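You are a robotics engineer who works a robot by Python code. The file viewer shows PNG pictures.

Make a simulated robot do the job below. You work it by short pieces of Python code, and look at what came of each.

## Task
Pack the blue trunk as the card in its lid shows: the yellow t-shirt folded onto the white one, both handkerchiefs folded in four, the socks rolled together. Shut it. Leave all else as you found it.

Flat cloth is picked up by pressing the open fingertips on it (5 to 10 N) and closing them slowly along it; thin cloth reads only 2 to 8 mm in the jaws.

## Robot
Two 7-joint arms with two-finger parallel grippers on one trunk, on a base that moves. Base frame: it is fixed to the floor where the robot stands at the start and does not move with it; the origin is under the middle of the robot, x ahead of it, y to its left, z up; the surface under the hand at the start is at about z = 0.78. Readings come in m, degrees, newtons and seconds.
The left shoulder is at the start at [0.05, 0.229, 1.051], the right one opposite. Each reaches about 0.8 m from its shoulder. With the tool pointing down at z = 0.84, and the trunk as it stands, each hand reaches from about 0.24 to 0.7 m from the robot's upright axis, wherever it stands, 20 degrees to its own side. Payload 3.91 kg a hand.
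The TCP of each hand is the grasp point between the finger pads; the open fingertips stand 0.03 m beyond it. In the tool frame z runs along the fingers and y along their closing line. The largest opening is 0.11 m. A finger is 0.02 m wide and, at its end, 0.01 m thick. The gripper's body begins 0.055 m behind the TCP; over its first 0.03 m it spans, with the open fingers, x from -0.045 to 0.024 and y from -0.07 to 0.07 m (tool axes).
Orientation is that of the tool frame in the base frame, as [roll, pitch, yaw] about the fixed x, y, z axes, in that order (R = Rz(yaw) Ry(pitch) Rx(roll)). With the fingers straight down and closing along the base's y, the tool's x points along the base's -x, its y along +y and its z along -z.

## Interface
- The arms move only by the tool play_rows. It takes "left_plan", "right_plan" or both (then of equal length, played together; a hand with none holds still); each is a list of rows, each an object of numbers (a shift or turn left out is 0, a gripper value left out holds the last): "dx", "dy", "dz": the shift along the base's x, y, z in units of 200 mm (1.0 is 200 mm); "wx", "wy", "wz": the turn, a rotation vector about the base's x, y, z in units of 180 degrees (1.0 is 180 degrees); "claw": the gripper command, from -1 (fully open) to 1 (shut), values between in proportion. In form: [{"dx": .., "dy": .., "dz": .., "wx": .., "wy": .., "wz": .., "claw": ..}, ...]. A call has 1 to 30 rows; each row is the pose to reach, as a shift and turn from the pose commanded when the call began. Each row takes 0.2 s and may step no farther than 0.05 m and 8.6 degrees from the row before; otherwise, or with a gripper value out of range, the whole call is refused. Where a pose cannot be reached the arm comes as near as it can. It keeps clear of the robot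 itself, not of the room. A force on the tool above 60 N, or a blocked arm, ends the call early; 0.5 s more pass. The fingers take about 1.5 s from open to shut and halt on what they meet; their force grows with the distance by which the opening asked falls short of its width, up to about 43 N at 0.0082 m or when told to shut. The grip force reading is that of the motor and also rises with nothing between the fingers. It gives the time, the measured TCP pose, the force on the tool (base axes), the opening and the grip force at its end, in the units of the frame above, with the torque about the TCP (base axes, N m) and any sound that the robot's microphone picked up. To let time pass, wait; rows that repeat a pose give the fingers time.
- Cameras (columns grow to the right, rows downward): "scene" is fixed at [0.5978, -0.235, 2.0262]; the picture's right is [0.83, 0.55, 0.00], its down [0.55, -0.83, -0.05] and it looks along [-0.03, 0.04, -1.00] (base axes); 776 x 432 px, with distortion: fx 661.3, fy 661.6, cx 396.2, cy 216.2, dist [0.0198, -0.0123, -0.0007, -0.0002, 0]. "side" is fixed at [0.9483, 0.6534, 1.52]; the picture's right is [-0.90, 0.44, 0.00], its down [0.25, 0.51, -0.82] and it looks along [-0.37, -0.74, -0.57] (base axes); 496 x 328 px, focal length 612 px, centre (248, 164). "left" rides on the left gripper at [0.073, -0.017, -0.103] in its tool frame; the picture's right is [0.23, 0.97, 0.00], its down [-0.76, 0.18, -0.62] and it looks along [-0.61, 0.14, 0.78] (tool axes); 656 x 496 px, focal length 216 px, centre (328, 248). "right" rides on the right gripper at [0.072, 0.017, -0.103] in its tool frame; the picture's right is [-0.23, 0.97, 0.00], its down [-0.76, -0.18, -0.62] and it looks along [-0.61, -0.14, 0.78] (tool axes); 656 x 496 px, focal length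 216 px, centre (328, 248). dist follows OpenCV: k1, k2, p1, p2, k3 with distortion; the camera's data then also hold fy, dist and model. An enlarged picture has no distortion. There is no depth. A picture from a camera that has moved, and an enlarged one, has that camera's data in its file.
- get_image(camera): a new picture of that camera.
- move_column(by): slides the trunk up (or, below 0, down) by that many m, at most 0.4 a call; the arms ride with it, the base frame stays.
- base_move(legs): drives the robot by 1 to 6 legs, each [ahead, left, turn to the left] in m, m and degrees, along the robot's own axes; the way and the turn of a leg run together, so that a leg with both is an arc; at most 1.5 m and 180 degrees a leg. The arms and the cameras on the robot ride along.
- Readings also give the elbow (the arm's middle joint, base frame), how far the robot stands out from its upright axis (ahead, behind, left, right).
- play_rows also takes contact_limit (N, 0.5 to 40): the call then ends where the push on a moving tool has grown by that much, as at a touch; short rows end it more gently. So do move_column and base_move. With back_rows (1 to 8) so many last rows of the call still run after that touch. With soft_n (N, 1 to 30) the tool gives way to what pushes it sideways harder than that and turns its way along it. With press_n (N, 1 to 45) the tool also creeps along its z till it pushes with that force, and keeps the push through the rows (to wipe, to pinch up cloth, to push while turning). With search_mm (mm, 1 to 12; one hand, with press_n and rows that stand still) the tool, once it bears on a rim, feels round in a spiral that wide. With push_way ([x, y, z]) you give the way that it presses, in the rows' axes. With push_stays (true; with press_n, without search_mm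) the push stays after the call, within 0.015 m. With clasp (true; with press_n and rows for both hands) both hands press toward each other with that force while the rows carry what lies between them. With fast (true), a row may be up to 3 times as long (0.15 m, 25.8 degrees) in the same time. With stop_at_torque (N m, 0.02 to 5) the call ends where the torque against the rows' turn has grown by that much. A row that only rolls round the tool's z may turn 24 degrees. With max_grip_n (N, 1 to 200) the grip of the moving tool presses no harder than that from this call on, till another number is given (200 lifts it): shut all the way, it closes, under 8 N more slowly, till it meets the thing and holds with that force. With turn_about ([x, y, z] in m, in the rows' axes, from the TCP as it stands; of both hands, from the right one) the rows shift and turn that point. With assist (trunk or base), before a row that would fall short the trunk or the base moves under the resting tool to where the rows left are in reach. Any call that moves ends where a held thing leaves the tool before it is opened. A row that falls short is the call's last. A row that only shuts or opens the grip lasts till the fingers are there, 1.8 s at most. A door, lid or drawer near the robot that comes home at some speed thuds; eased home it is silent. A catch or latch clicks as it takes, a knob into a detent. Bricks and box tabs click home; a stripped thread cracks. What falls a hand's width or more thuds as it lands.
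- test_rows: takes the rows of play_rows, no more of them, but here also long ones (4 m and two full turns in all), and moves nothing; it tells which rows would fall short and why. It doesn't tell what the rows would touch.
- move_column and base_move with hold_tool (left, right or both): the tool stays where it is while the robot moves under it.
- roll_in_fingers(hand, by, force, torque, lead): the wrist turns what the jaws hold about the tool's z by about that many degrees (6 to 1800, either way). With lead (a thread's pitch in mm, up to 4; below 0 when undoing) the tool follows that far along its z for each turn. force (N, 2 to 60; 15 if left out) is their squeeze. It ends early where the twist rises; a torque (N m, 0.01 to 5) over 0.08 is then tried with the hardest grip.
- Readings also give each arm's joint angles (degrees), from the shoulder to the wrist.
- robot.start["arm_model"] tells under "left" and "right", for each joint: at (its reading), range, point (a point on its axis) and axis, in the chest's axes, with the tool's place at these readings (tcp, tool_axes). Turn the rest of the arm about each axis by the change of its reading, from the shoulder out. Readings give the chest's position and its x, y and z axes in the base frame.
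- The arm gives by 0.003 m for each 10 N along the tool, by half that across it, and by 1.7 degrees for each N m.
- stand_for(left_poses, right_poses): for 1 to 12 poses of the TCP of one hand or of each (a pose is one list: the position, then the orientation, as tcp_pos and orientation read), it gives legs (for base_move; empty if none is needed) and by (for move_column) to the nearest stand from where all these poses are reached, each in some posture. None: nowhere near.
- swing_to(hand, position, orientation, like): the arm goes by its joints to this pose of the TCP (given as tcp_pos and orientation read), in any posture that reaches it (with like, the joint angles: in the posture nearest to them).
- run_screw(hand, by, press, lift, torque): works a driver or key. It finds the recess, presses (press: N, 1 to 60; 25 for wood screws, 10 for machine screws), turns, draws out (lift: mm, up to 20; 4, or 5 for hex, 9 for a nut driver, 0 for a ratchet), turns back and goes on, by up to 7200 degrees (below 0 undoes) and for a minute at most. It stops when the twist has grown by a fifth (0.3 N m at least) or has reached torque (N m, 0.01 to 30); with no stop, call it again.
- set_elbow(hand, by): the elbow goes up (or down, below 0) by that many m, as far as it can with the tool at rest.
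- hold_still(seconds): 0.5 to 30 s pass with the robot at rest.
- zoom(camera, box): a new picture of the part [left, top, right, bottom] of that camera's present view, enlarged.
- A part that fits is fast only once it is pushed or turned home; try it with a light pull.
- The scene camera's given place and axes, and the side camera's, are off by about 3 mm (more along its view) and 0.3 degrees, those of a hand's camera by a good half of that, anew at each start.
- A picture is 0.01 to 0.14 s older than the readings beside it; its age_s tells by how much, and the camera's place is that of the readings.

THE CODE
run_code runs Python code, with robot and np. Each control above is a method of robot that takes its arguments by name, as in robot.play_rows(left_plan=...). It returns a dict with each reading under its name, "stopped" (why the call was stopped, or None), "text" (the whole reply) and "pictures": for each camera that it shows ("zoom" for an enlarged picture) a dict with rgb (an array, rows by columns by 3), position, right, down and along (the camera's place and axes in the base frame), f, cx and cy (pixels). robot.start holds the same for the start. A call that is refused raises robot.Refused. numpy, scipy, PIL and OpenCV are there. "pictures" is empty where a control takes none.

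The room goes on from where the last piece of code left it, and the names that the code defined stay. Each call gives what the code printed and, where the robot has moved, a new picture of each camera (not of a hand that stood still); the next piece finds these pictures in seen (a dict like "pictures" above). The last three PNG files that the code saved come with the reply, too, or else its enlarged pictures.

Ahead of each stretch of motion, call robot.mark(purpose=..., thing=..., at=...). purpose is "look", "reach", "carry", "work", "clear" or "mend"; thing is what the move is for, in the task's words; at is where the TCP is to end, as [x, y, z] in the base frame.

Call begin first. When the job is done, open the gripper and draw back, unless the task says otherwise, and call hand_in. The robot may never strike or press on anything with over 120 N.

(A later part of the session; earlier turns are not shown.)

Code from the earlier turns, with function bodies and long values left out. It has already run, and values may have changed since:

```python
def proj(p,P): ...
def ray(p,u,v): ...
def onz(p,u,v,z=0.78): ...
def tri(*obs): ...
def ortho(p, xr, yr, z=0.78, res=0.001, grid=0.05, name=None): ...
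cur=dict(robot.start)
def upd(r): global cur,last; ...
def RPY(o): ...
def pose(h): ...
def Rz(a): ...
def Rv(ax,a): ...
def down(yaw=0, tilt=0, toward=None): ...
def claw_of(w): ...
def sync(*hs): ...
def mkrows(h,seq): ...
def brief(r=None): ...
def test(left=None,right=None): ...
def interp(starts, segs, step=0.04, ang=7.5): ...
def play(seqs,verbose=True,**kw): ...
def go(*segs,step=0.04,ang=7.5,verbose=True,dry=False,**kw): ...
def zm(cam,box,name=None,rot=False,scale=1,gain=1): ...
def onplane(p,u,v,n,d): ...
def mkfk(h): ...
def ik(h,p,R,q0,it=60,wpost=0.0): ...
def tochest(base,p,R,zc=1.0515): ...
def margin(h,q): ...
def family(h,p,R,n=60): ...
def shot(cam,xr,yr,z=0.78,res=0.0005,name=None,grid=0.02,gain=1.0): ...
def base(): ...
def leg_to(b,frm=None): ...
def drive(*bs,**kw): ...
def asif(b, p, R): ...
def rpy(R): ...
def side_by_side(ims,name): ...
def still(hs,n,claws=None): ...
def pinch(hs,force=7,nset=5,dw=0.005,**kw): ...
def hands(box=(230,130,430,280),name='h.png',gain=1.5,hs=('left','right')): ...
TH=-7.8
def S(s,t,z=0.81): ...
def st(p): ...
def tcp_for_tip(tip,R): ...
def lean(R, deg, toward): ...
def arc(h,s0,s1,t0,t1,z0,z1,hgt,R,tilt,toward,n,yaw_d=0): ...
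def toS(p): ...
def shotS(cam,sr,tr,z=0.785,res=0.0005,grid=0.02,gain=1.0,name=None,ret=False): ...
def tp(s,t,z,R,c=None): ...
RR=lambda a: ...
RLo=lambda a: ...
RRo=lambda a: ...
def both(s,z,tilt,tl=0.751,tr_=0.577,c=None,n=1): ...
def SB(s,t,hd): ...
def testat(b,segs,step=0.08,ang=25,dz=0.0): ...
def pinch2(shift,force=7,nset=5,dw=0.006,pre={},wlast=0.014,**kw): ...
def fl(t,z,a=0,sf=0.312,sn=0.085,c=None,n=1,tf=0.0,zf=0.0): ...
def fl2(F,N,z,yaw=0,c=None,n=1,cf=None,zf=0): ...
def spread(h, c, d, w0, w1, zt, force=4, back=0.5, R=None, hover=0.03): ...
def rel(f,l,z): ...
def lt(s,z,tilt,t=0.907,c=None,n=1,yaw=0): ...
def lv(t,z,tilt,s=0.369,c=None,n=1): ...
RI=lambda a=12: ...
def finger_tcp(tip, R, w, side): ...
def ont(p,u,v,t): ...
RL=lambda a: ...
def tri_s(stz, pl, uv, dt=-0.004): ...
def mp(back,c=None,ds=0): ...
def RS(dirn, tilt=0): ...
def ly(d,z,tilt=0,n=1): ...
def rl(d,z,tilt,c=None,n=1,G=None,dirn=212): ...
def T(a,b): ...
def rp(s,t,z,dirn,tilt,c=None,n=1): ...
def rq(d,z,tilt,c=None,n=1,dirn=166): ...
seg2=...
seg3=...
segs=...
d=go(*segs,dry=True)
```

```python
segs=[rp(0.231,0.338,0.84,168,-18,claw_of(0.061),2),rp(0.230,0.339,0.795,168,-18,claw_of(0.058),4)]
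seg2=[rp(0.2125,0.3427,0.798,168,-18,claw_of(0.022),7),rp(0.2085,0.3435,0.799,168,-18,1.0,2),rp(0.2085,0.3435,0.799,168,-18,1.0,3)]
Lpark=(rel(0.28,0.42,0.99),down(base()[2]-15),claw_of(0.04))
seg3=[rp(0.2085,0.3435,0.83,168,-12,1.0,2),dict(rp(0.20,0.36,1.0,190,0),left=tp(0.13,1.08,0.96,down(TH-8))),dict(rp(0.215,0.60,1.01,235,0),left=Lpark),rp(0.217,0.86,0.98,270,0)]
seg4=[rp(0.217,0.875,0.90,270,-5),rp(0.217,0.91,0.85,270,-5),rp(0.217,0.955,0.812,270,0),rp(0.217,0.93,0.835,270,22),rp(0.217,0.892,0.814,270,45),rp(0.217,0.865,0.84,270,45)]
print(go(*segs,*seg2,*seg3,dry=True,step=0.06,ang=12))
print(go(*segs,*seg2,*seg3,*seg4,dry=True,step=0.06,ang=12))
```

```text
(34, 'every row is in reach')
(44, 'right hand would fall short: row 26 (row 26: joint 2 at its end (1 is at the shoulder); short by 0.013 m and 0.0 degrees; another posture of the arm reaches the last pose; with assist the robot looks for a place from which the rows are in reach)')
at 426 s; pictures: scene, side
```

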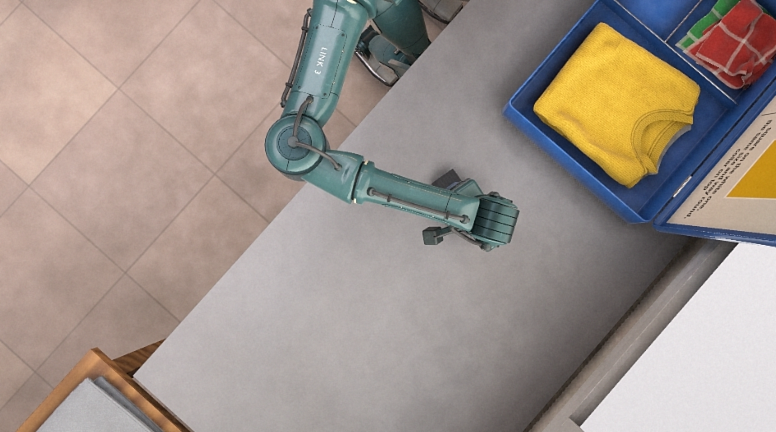

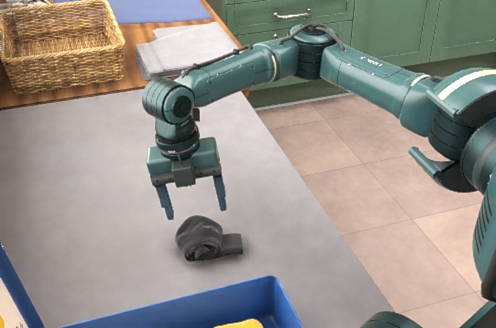

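```python
seg3[-1]=rp(0.217,0.865,0.98,270,5)
seg4=[rp(0.217,0.88,0.90,270,5),rp(0.217,0.915,0.85,270,8),rp(0.217,0.952,0.815,270,12),rp(0.217,0.93,0.835,270,25),rp(0.217,0.892,0.814,270,45),rp(0.217,0.865,0.84,270,45)]
d=go(*segs,*seg2,*seg3,*seg4,dry=True,step=0.06,ang=12);print(d)
if 'every row' in d[1]:
    go(*segs)
    if abs(cur['right_wrist_force'][2])<12:
        robot.mark(purpose='work',thing='socks roll, take it by its back',at=[float(x) for x in seg2[-1]['right'][0]])
        go(*seg2)
    zm('right',(230,110,450,280),'b.png',gain=1.6,scale=1.2)
    ps=zm('side',(140,195,280,288),'c.png',scale=2,gain=1.3)
```

```text
(44, 'every row is in reach')
t 427.2 stopped None base [0.2967, 0.3349, -7.8] chest [0.2972, 0.3354, 1.0535]
  left [0.7518, 0.4589, 0.98] [-179.8, -0.3, 177.3] F [0.5, -0.1, -0.2] w 0.0412 g 0.0 q [97.5, 44.5, -78.0, 104.9, -79.8, 105.1, -112.4] el [0.637, 0.724, 1.088]
  right [0.6875, -0.1128, 0.8236] [161.3, -0.1, -109.7] F [0.0, -2.0, 3.1] w 0.0591 g 0.0 q [91.2, 59.6, -101.0, 80.3, 102.1, -96.3, -58.1] el [0.4521, -0.1779, 1.0531]
t 429.7 stopped None base [0.2967, 0.3349, -7.8] chest [0.2975, 0.3352, 1.0534]
  left [0.752, 0.4589, 0.9798] [-179.8, -0.3, 177.3] F [0.3, -0.1, 0.0] w 0.0412 g 0.1 q [97.5, 44.5, -77.9, 104.9, -79.8, 105.1, -112.4] el [0.637, 0.724, 1.088]
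  right [0.6668, -0.1053, 0.827] [161.3, 0.0, -109.7] F [0.0, -0.9, 0.2] w 0.0098 g 43.2 q [91.5, 63.3, -100.4, 87.0, 101.9, -96.3, -55.0] el [0.433, -0.1861, 1.0541]
at 430 s; pictures: scene, right, side, b.png, c.png
```

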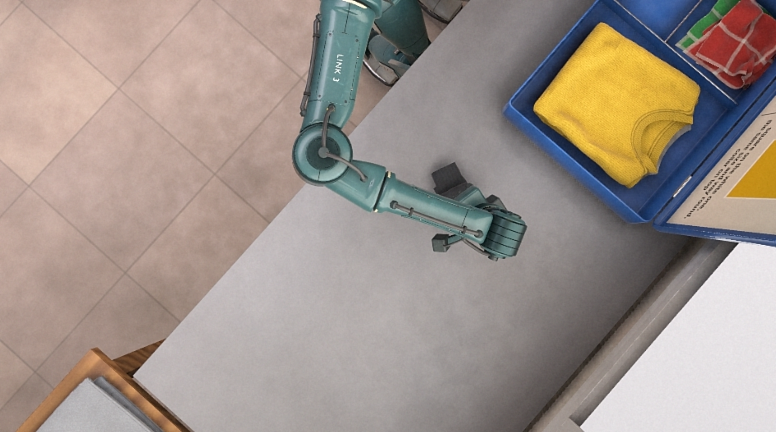

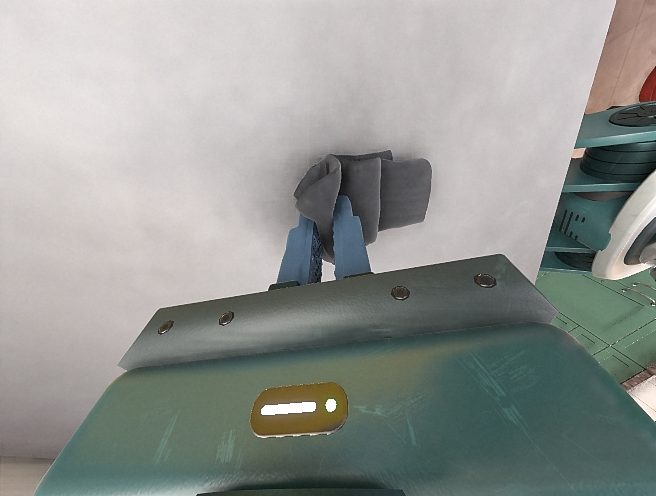

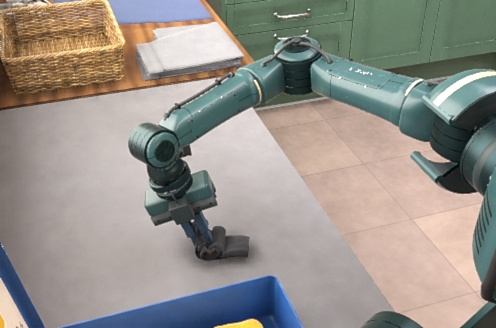

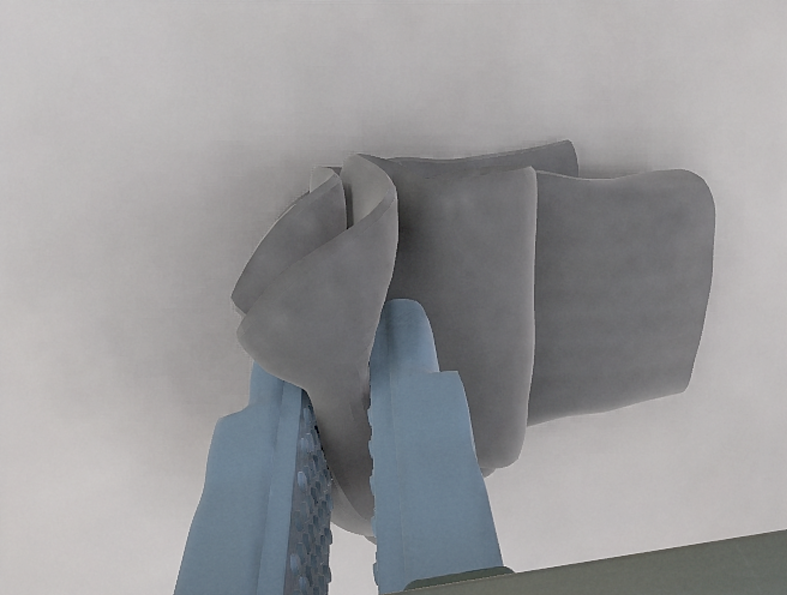

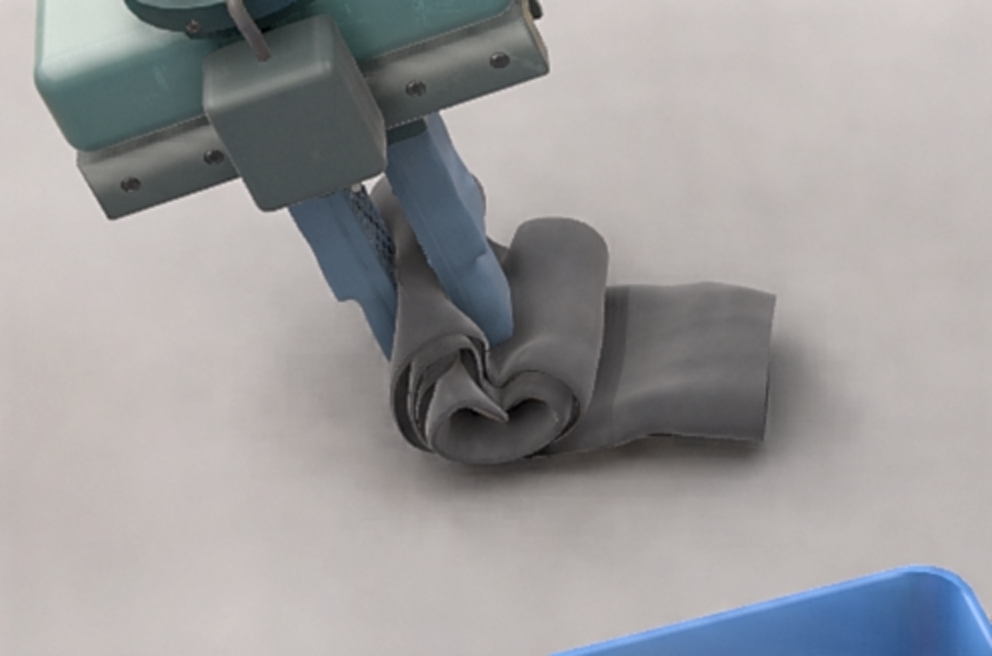

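```python
robot.mark(purpose='carry',thing='socks roll',at=[float(x) for x in S(0.217,0.892,0.835)])
go(*seg3)
zm('right',(200,90,480,300),'b.png',gain=1.6,scale=1.2)
p=robot.get_image(camera='left')['pictures']['left']
uv=proj(p,S(0.217,0.865,0.95));print(uv)
```

```text
t 434.4 stopped None base [0.2967, 0.3349, -7.8] chest [0.2975, 0.3351, 1.0543]
  left [0.6317, 0.7131, 0.9899] [-179.9, -0.2, 157.2] F [0.3, -0.5, -0.2] w 0.0412 g 0.0 q [97.7, 96.9, -70.6, 123.4, -74.9, 113.0, -165.3] el [0.4031, 0.8649, 1.0581]
  right [0.7369, 0.4107, 1.0093] [-175.5, 0.2, -7.8] F [-0.4, -1.0, -0.5] w 0.0095 g 42.7 q [106.6, -8.8, -83.9, 66.2, 105.0, -95.4, -103.0] el [0.6119, 0.128, 1.143]
[ 92.0876 324.3432]
at 435 s; pictures: scene, right, left, side, b.png
```

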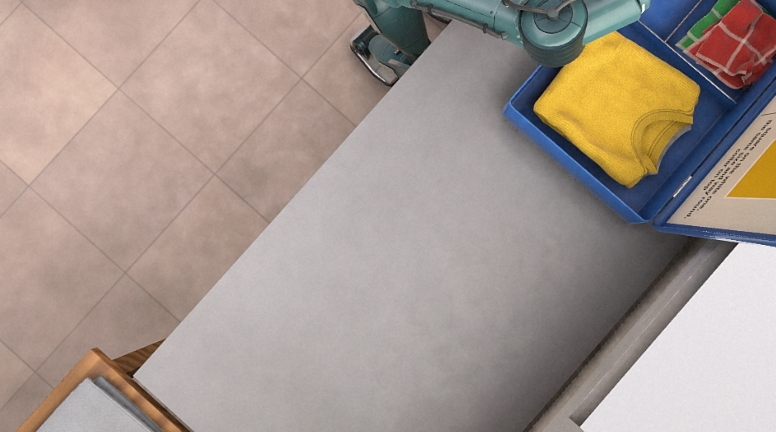

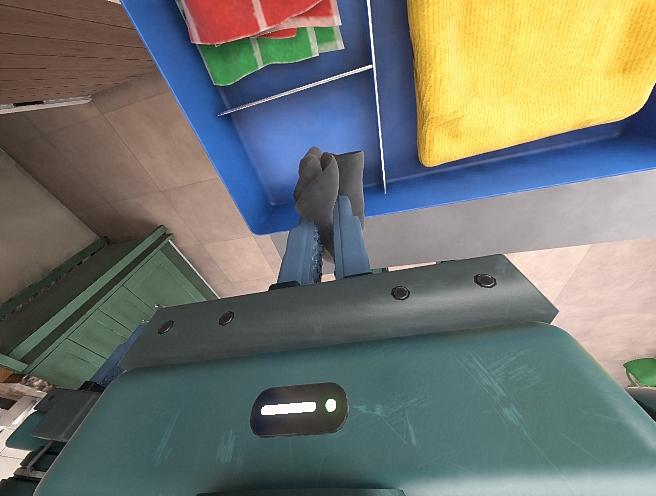

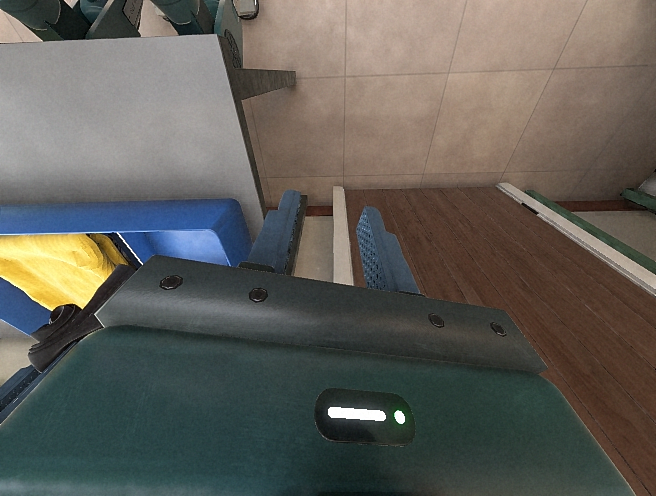

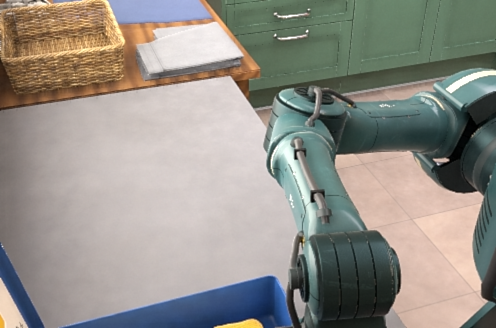

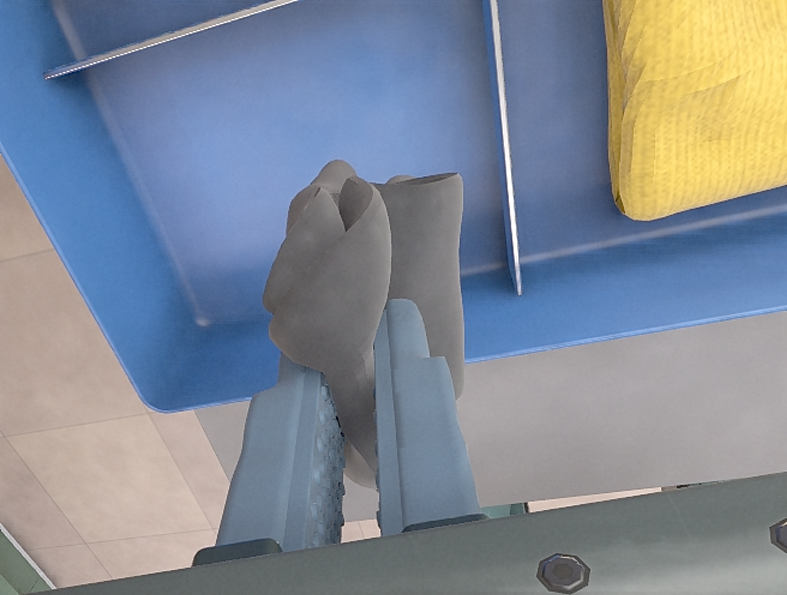

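```python
pl=zm('left',(0,230,180,400),'a.png',gain=1.8,scale=1.2)
def ons(p,u,v,s):
    q=toS(p);d=ray(q,u,v);return q['position']+d*(s-q['position'][0])/d[0]
p=seen['left']
for uv in[(120,265),(135,272),(95,315),(60,312),(35,360)]: print(uv,ons(p,*uv,0.19),ons(p,*uv,0.217))
print(toS(p)['position'])
```

```text
(120, 265) [0.19   0.8593 0.8768] [0.217  0.8186 0.8464]
(135, 272) [0.19   0.8904 0.8912] [0.217  0.8541 0.8628]
(95, 315) [0.19   0.8933 0.9564] [0.217  0.8574 0.9372]
(60, 312) [0.19   0.8502 0.9517] [0.217  0.8083 0.9319]
(35, 360) [0.19   0.8784 1.0032] [0.217  0.8404 0.9905]
[-0.0024  1.1491  1.0933]
at 436 s; pictures: a.png
```

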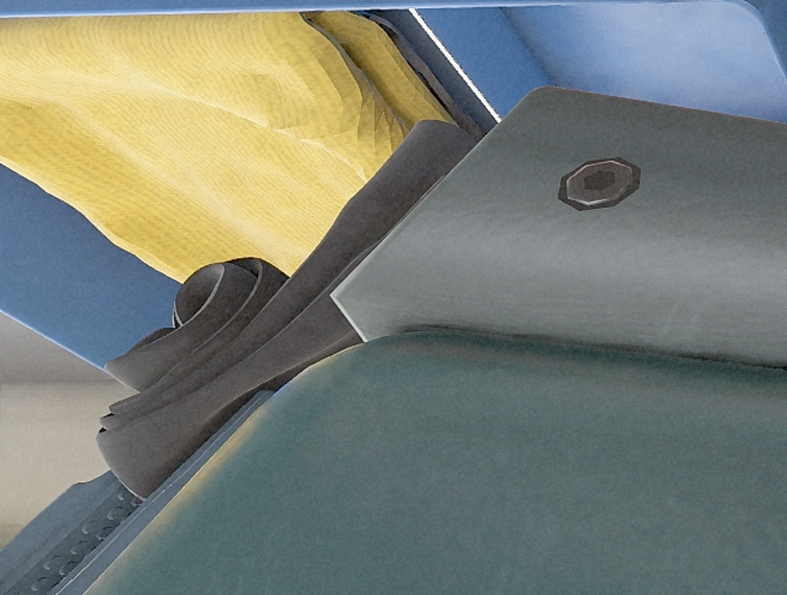

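```python
seg4=[rp(0.217,0.853,0.895,270,5,1.0),rp(0.217,0.885,0.878,270,6,n=2),rp(0.217,0.917,0.857,270,9,n=2),rp(0.217,0.942,0.834,270,12,n=2),rp(0.217,0.955,0.818,270,15,n=2)]
seg5=[rp(0.217,0.940,0.830,270,20,1.0,2),rp(0.217,0.918,0.838,270,28,n=2),rp(0.217,0.897,0.832,270,37,n=2),rp(0.217,0.880,0.819,270,45,n=2)]
d=go(*seg4,*seg5,dry=True);print(d)
if 'every row' in d[1]:
    go(*seg4)
    zm('right',(220,90,480,290),'b.png',gain=1.7,scale=1.2)
    shotS('right',(0.14,0.30),(0.80,1.0),z=0.79,res=0.0003,grid=0.01,gain=1.7,name='c.png')
```

```text
(19, 'every row is in reach')
t 438.4 stopped None base [0.2967, 0.3349, -7.8] chest [0.2976, 0.3351, 1.0522]
  left [0.6318, 0.7133, 0.9899] [-179.9, -0.1, 157.3] F [0.4, -0.1, -0.2] w 0.0412 g 0.0 q [97.9, 96.7, -70.3, 123.2, -74.7, 113.4, -165.2] el [0.4042, 0.8649, 1.056]
  right [0.7479, 0.4949, 0.8453] [-165.8, -0.3, -7.8] F [-0.1, -0.8, 0.0] w 0.0095 g 43.4 q [89.2, -18.1, -93.7, 59.3, 94.1, -72.7, -103.4] el [0.6167, 0.1762, 1.0473]
at 439 s; pictures: scene, right, side, b.png, c.png
```

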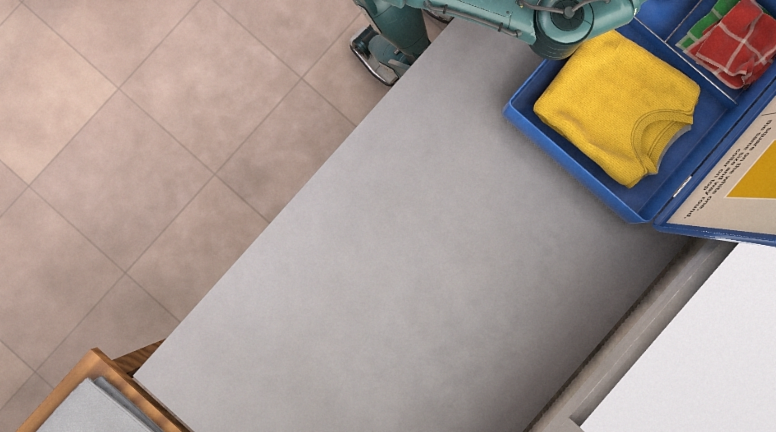

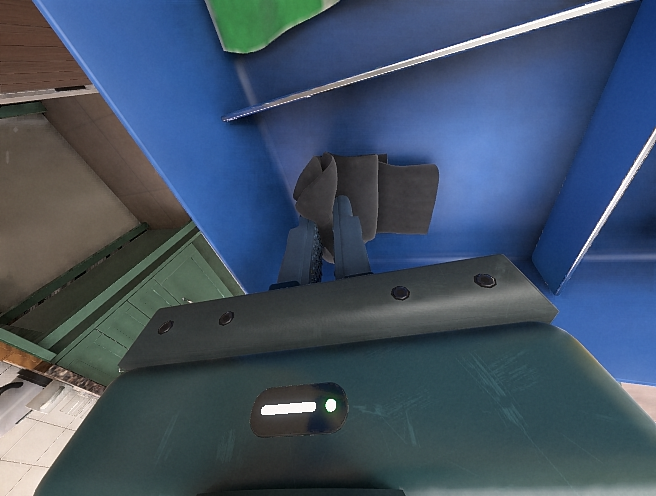

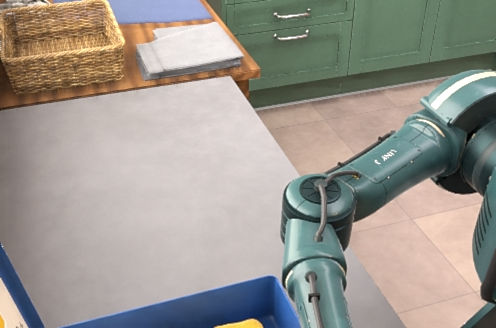

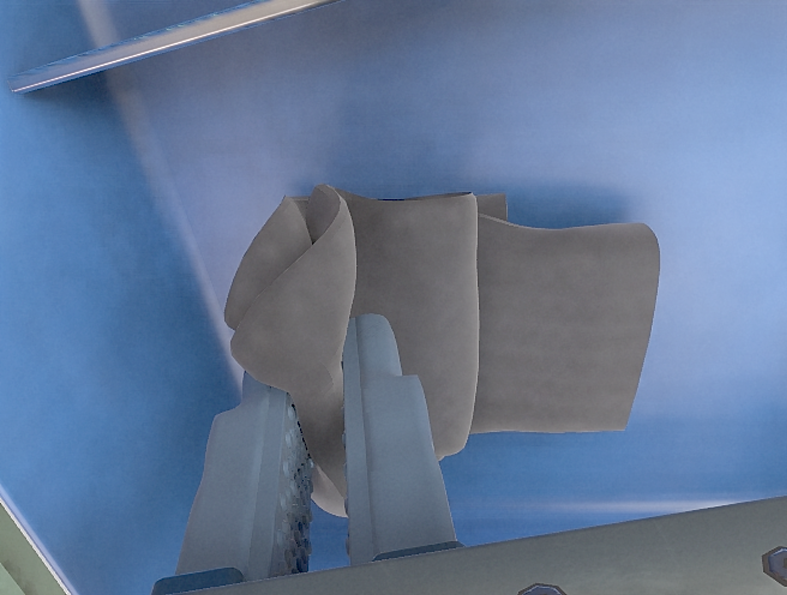

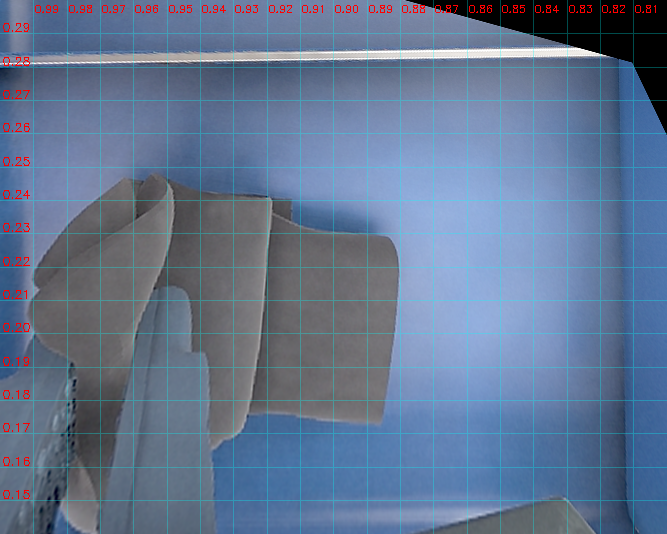

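```python
seg5=[rp(0.216,0.945,0.828,270,20,1.0,2),rp(0.215,0.928,0.835,269,29,n=2),rp(0.213,0.911,0.829,268,39,n=2),rp(0.212,0.896,0.816,267,48,n=2)]
d=go(*seg5,dry=True);print(d)
if 'every row' in d[1]:
    robot.mark(purpose='work',thing='socks, last turn in the trunk',at=[float(x) for x in seg5[-1]['right'][0]])
    go(*seg5)
    zm('right',(220,90,480,290),'b.png',gain=1.8,scale=1.2)
    zm('scene',(560,0,720,110),'a.png',gain=1.3)
```

```text
(8, 'every row is in reach')
t 440.8 stopped None base [0.2967, 0.3349, -7.8] chest [0.2976, 0.3352, 1.0523]
  left [0.6318, 0.7134, 0.9899] [-179.8, -0.1, 157.3] F [0.5, -0.2, -0.2] w 0.0412 g 0.1 q [97.9, 96.7, -70.3, 123.2, -74.7, 113.4, -165.2] el [0.4029, 0.865, 1.0561]
  right [0.7315, 0.4225, 0.8355] [-132.5, -0.1, -10.7] F [-0.2, -0.8, 0.4] w 0.0095 g 42.7 q [74.9, 14.4, -88.5, 95.4, 82.1, -42.1, -99.3] el [0.5991, 0.004, 0.9731]
at 441 s; pictures: scene, right, side, b.png, a.png
```

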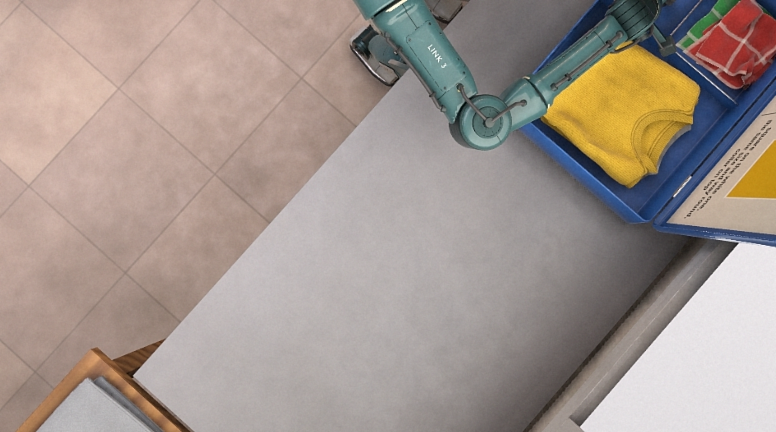

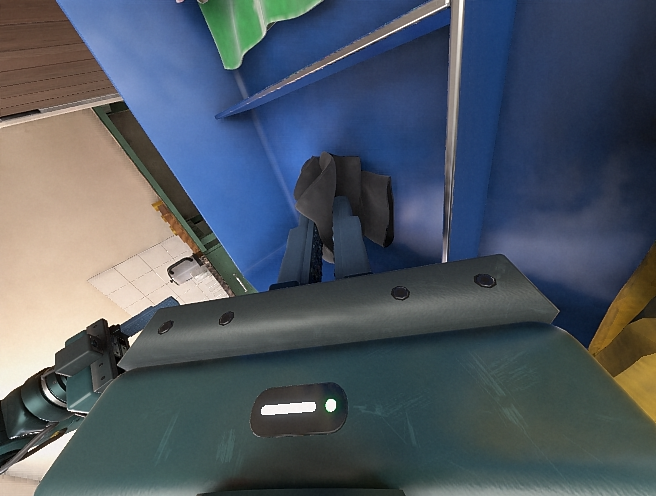

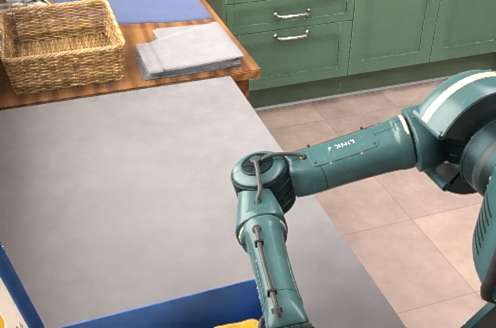

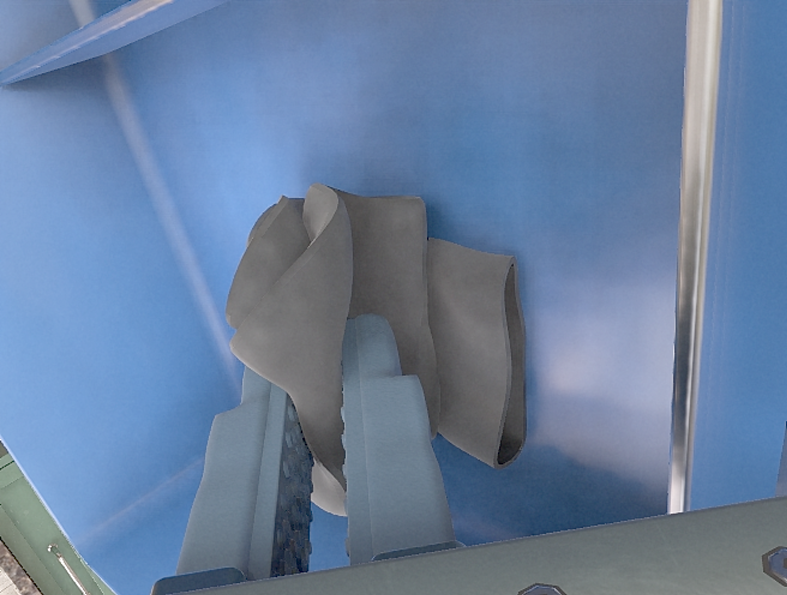

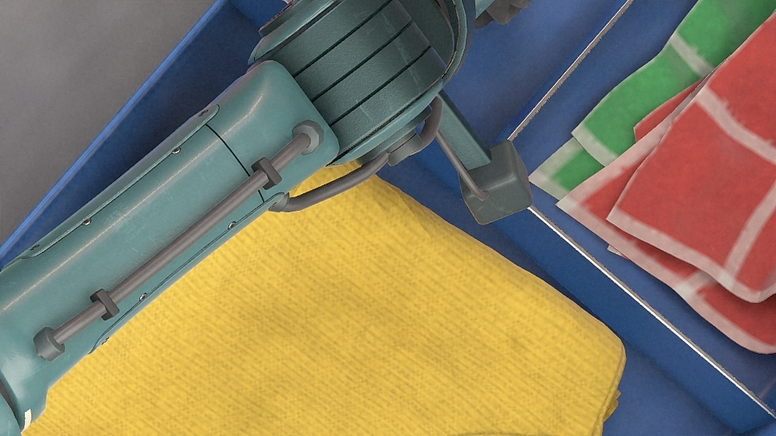

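```python
segs=[rp(0.212,0.894,0.812,267,47,1.0,1),rp(0.212,0.896,0.814,267,47,claw_of(0.022),4),rp(0.211,0.868,0.840,267,46,n=4),rp(0.211,0.862,0.875,267,32,claw_of(0.06),2),rp(0.205,0.87,0.92,267,12,claw_of(0.08))]
d=go(*segs,dry=True);print(d)
if 'every row' in d[1]:
    robot.mark(purpose='clear',thing='socks roll',at=[float(x) for x in segs[-1]['right'][0]])
    go(*segs)
    zm('right',(220,70,440,240),'b.png',gain=1.8,scale=1.3)
    shotS('right',(0.14,0.30),(0.80,1.0),z=0.80,res=0.00025,grid=0.01,gain=1.7,name='c.png')
```

```text
(14, 'every row is in reach')
t 444.9 stopped None base [0.2967, 0.3349, -7.8] chest [0.2974, 0.3352, 1.0536]
  left [0.6318, 0.7132, 0.9899] [-179.9, -0.2, 157.2] F [0.5, -0.3, -0.4] w 0.0412 g 0.0 q [97.7, 96.8, -70.5, 123.4, -74.8, 113.1, -165.3] el [0.403, 0.8651, 1.0581]
  right [0.7243, 0.4139, 0.9483] [-168.8, 0.0, -10.7] F [0.0, -1.3, 0.1] w 0.0795 g 0.1 q [100.9, -2.7, -87.9, 79.5, 101.4, -82.3, -94.5] el [0.62, 0.0941, 1.113]
at 445 s; pictures: scene, right, side, b.png, c.png
```

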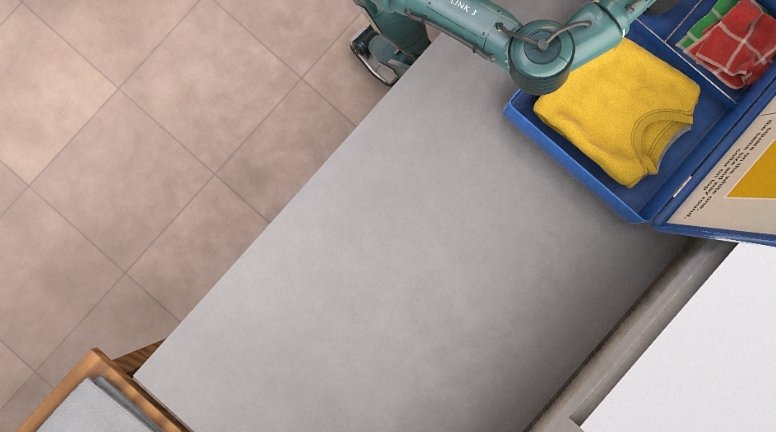

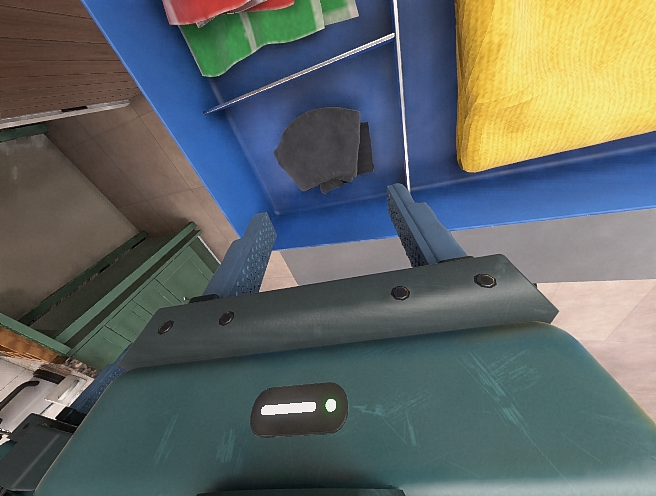

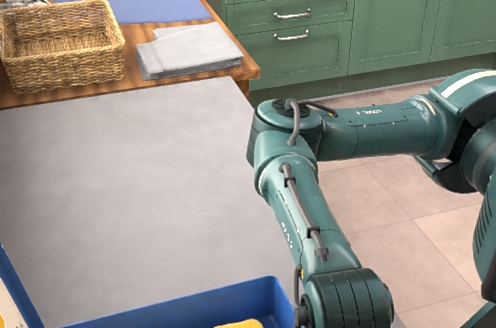

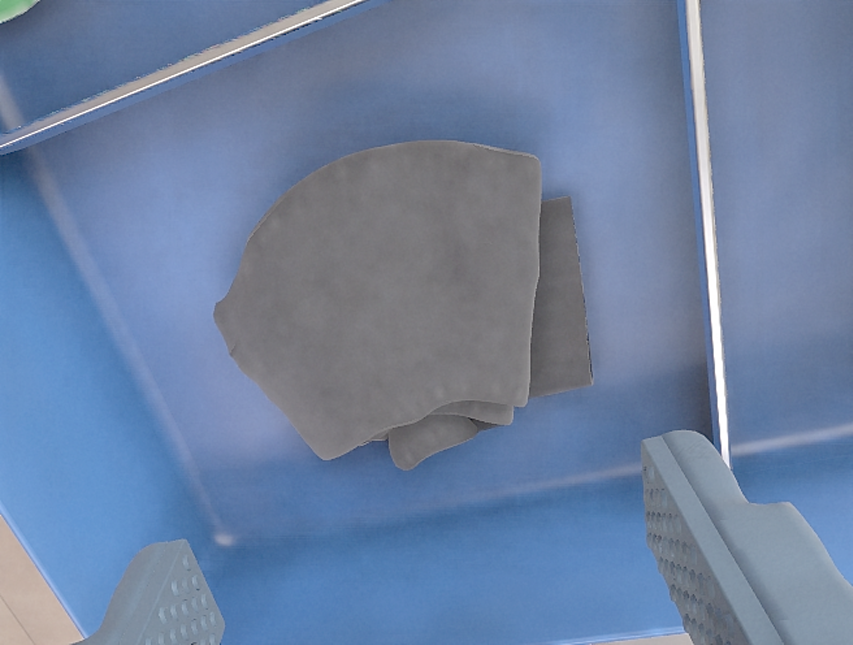

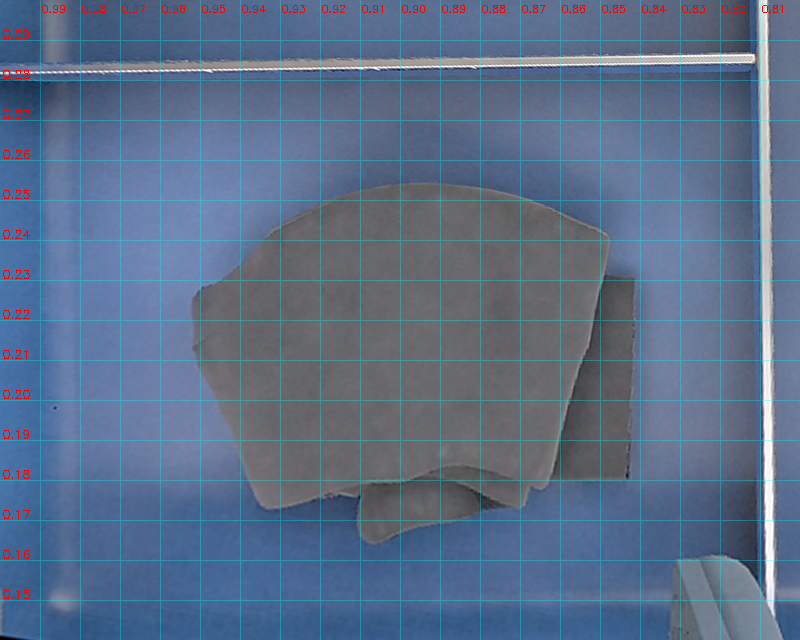

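```python
pr0=robot.zoom(camera='right',box=[220,70,440,240])['pictures']['zoom']
segs=[rp(0.209,0.899,0.848,271,0,-1.0,4)]
d=go(*segs,dry=True);print(d)
robot.mark(purpose='mend',thing='socks roll, tighten',at=[float(x) for x in S(0.209,0.90,0.83)])
go(*segs)
pr=zm('right',(220,70,440,240),'b.png',gain=1.8,scale=1.3)
shotS('right',(0.14,0.30),(0.80,1.0),z=0.80,res=0.00025,grid=0.01,gain=1.7,name='c.png')
```

```text
(4, 'every row is in reach')
t 446.2 stopped None base [0.2967, 0.3349, -7.8] chest [0.2974, 0.3352, 1.0537]
  left [0.6318, 0.7132, 0.9899] [-179.9, -0.2, 157.2] F [0.6, -0.1, -0.4] w 0.0412 g 0.1 q [97.7, 96.9, -70.5, 123.4, -74.8, 113.1, -165.3] el [0.403, 0.8651, 1.0581]
  right [0.7335, 0.448, 0.8772] [179.3, 0.0, -6.8] F [0.0, -0.9, -0.1] w 0.1098 g 0.0 q [95.8, -17.8, -95.0, 61.3, 98.0, -87.5, -102.5] el [0.6161, 0.1739, 1.0812]
at 446 s; pictures: scene, right, side, b.png, c.png
```

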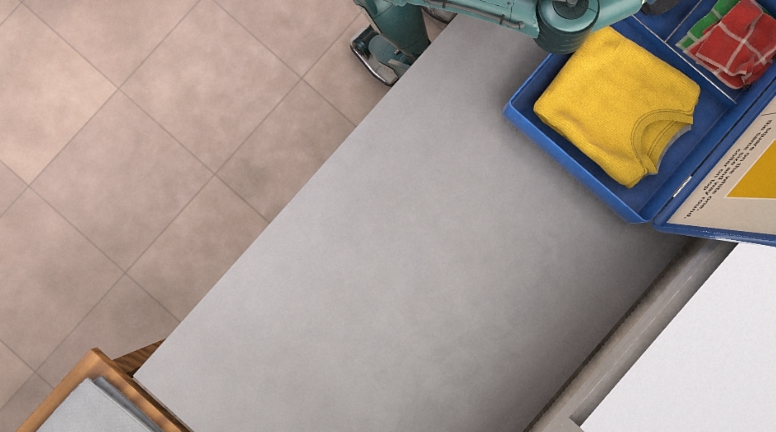

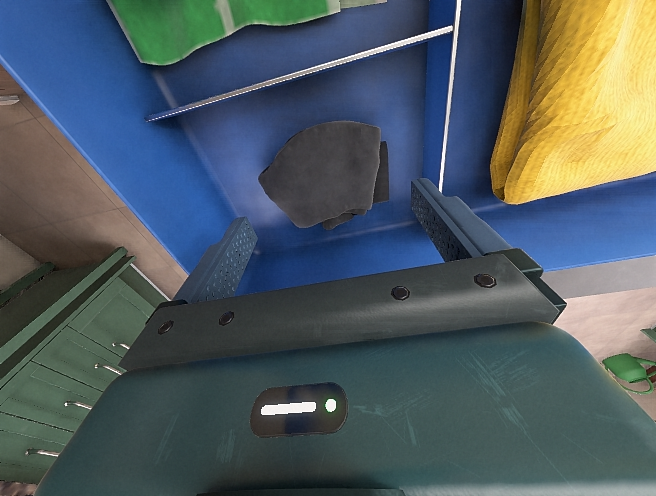

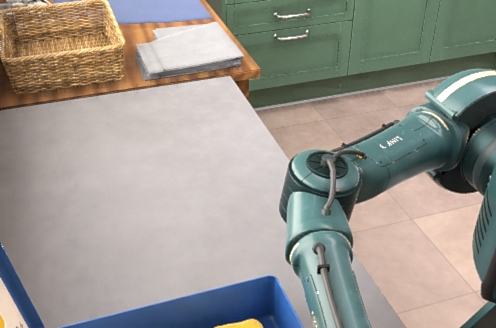

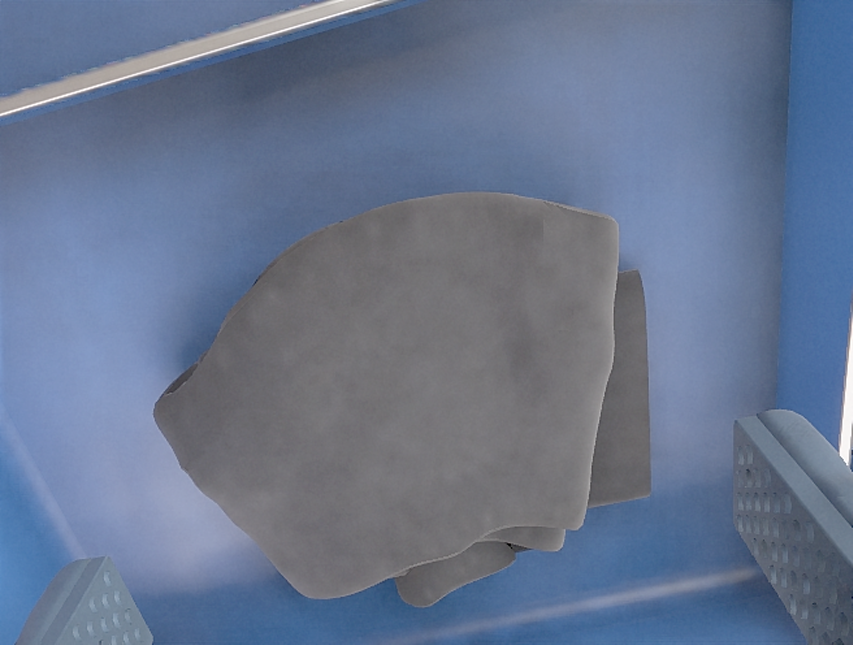

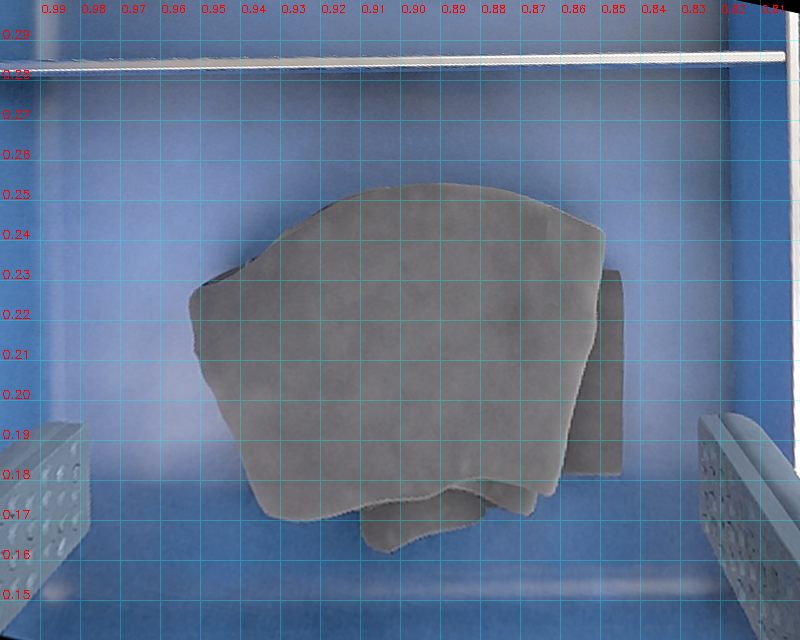

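```python
for nm,a,b in [('frontHeel',(540,157),(618,217)),('frontIn',(526,405),(582,528)),('rearHeel',(215,305),(155,403)),('rearIn',(323,459),(305,597)),('flapA',(570,197),(639,271)),('flapB',(593,384),(650,495)),('core',(405,469),(422,606)),('inner',(512,422),(561,549))]:
    X,e=tri((pr0,a[0]/1.3,a[1]/1.3),(pr,b[0]/1.3,b[1]/1.3));print(nm,np.r_[st(X),X[2]].round(4),round(e[0],4))
# floor reference: corner of the compartment
X,e=tri((pr0,690/1.3,20/1.3),(pr,690/1.3,20/1.3))
print(toS(pr0)['position'],toS(pr)['position'])
```

```text
frontHeel [0.2412 0.848  0.7948] 0.0006
frontIn [0.1811 0.8625 0.8081] 0.0002
rearHeel [0.2269 0.9527 0.7958] 0.0004
rearIn [0.1758 0.932  0.8061] 0.0004
flapA [0.2285 0.8427 0.7873] 0.0002
flapB [0.1782 0.8437 0.7937] 0.0001
core [0.1699 0.9035 0.8115] 0.0
inner [0.1766 0.8679 0.8078] 0.0003
[0.2738 0.8214 1.0461] [0.2802 0.8828 0.9802]
at 446 s; pictures: none, as the robot has not moved
```

```python
segs=[rp(0.206,0.898,0.799,271,0,claw_of(0.108),4),rp(0.206,0.921,0.799,271,0,claw_of(0.058),7)]
d=go(*segs,rp(0.206,0.941,0.80,271,8),dry=True);print(d)
if 'every row' in d[1]:
    go(*segs)
    pr=zm('right',(220,110,440,280),'b.png',gain=1.8,scale=1.3)
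```

```text
(13, 'every row is in reach')
t 448.8 stopped None base [0.2967, 0.3349, -7.8] chest [0.2974, 0.3352, 1.0532]
  left [0.6317, 0.7132, 0.9899] [-179.9, -0.2, 157.3] F [0.7, -0.5, -0.3] w 0.0412 g 0.0 q [97.8, 96.8, -70.4, 123.3, -74.8, 113.2, -165.3] el [0.403, 0.8651, 1.0581]
  right [0.7333, 0.4706, 0.8281] [179.2, 0.2, -6.8] F [-0.3, -0.8, 0.3] w 0.0566 g 0.7 q [90.5, -23.2, -98.8, 54.3, 95.7, -83.7, -104.1] el [0.6089, 0.202, 1.053]
at 449 s; pictures: scene, right, side, b.png
```

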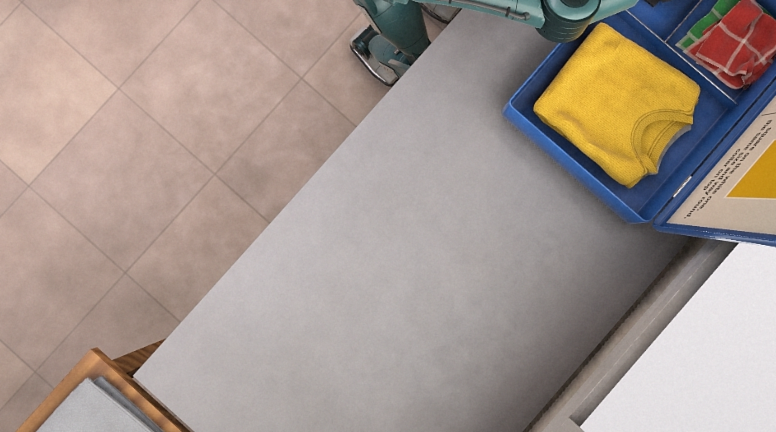

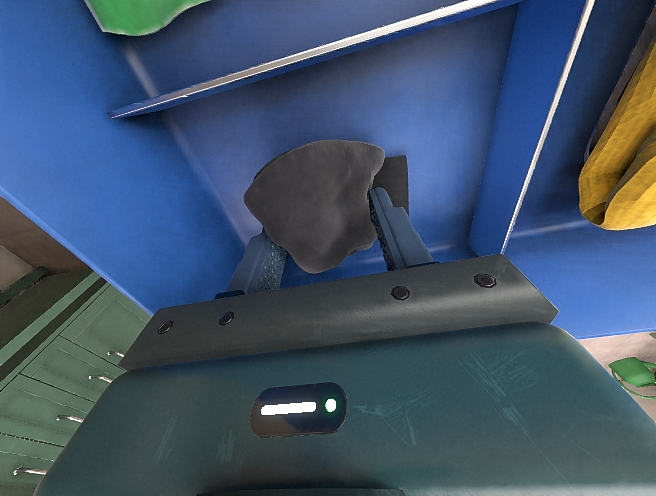

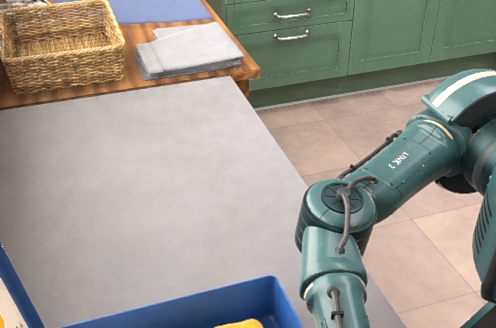

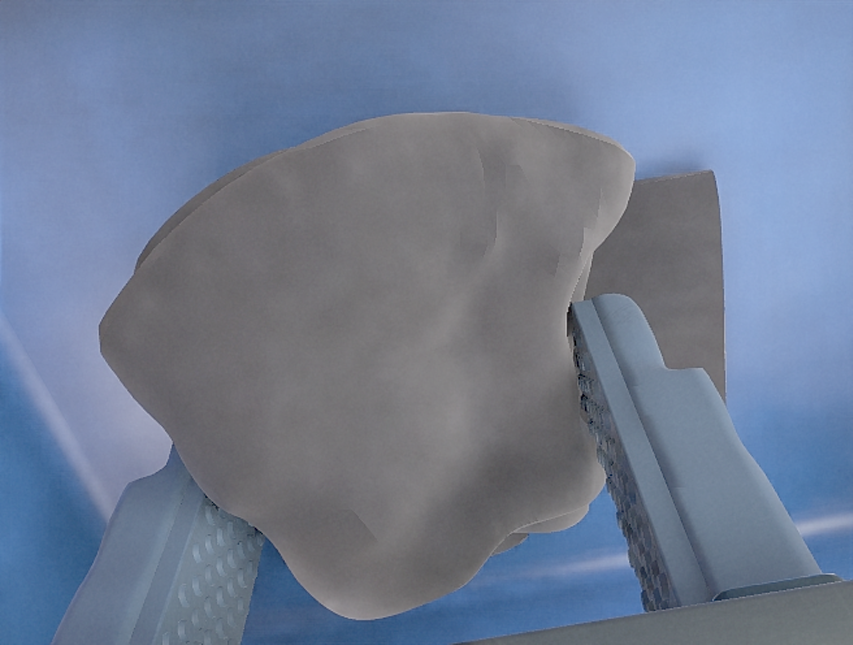

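```python
segs=[rp(0.206,0.939,0.800,271,8,claw_of(0.020),6),rp(0.206,0.942,0.801,271,10,1.0,2),rp(0.206,0.942,0.801,271,10,1.0,3)]
go(*segs)
pr=zm('right',(220,110,440,280),'b.png',gain=1.8,scale=1.3)
```

```text
t 451.1 stopped None base [0.2967, 0.3349, -7.8] chest [0.2974, 0.3353, 1.0511]
  left [0.6318, 0.7132, 0.99] [-179.9, -0.1, 157.3] F [0.6, 0.0, -0.4] w 0.0412 g 0.1 q [98.0, 96.6, -70.2, 123.2, -74.6, 113.6, -165.1] el [0.4041, 0.8649, 1.0559]
  right [0.7359, 0.486, 0.83] [-170.8, 0.1, -6.8] F [-0.3, -1.1, 0.3] w 0.0109 g 40.7 q [90.1, -19.1, -97.3, 60.0, 95.9, -74.8, -102.7] el [0.616, 0.1811, 1.0491]
at 451 s; pictures: scene, right, side, b.png
```

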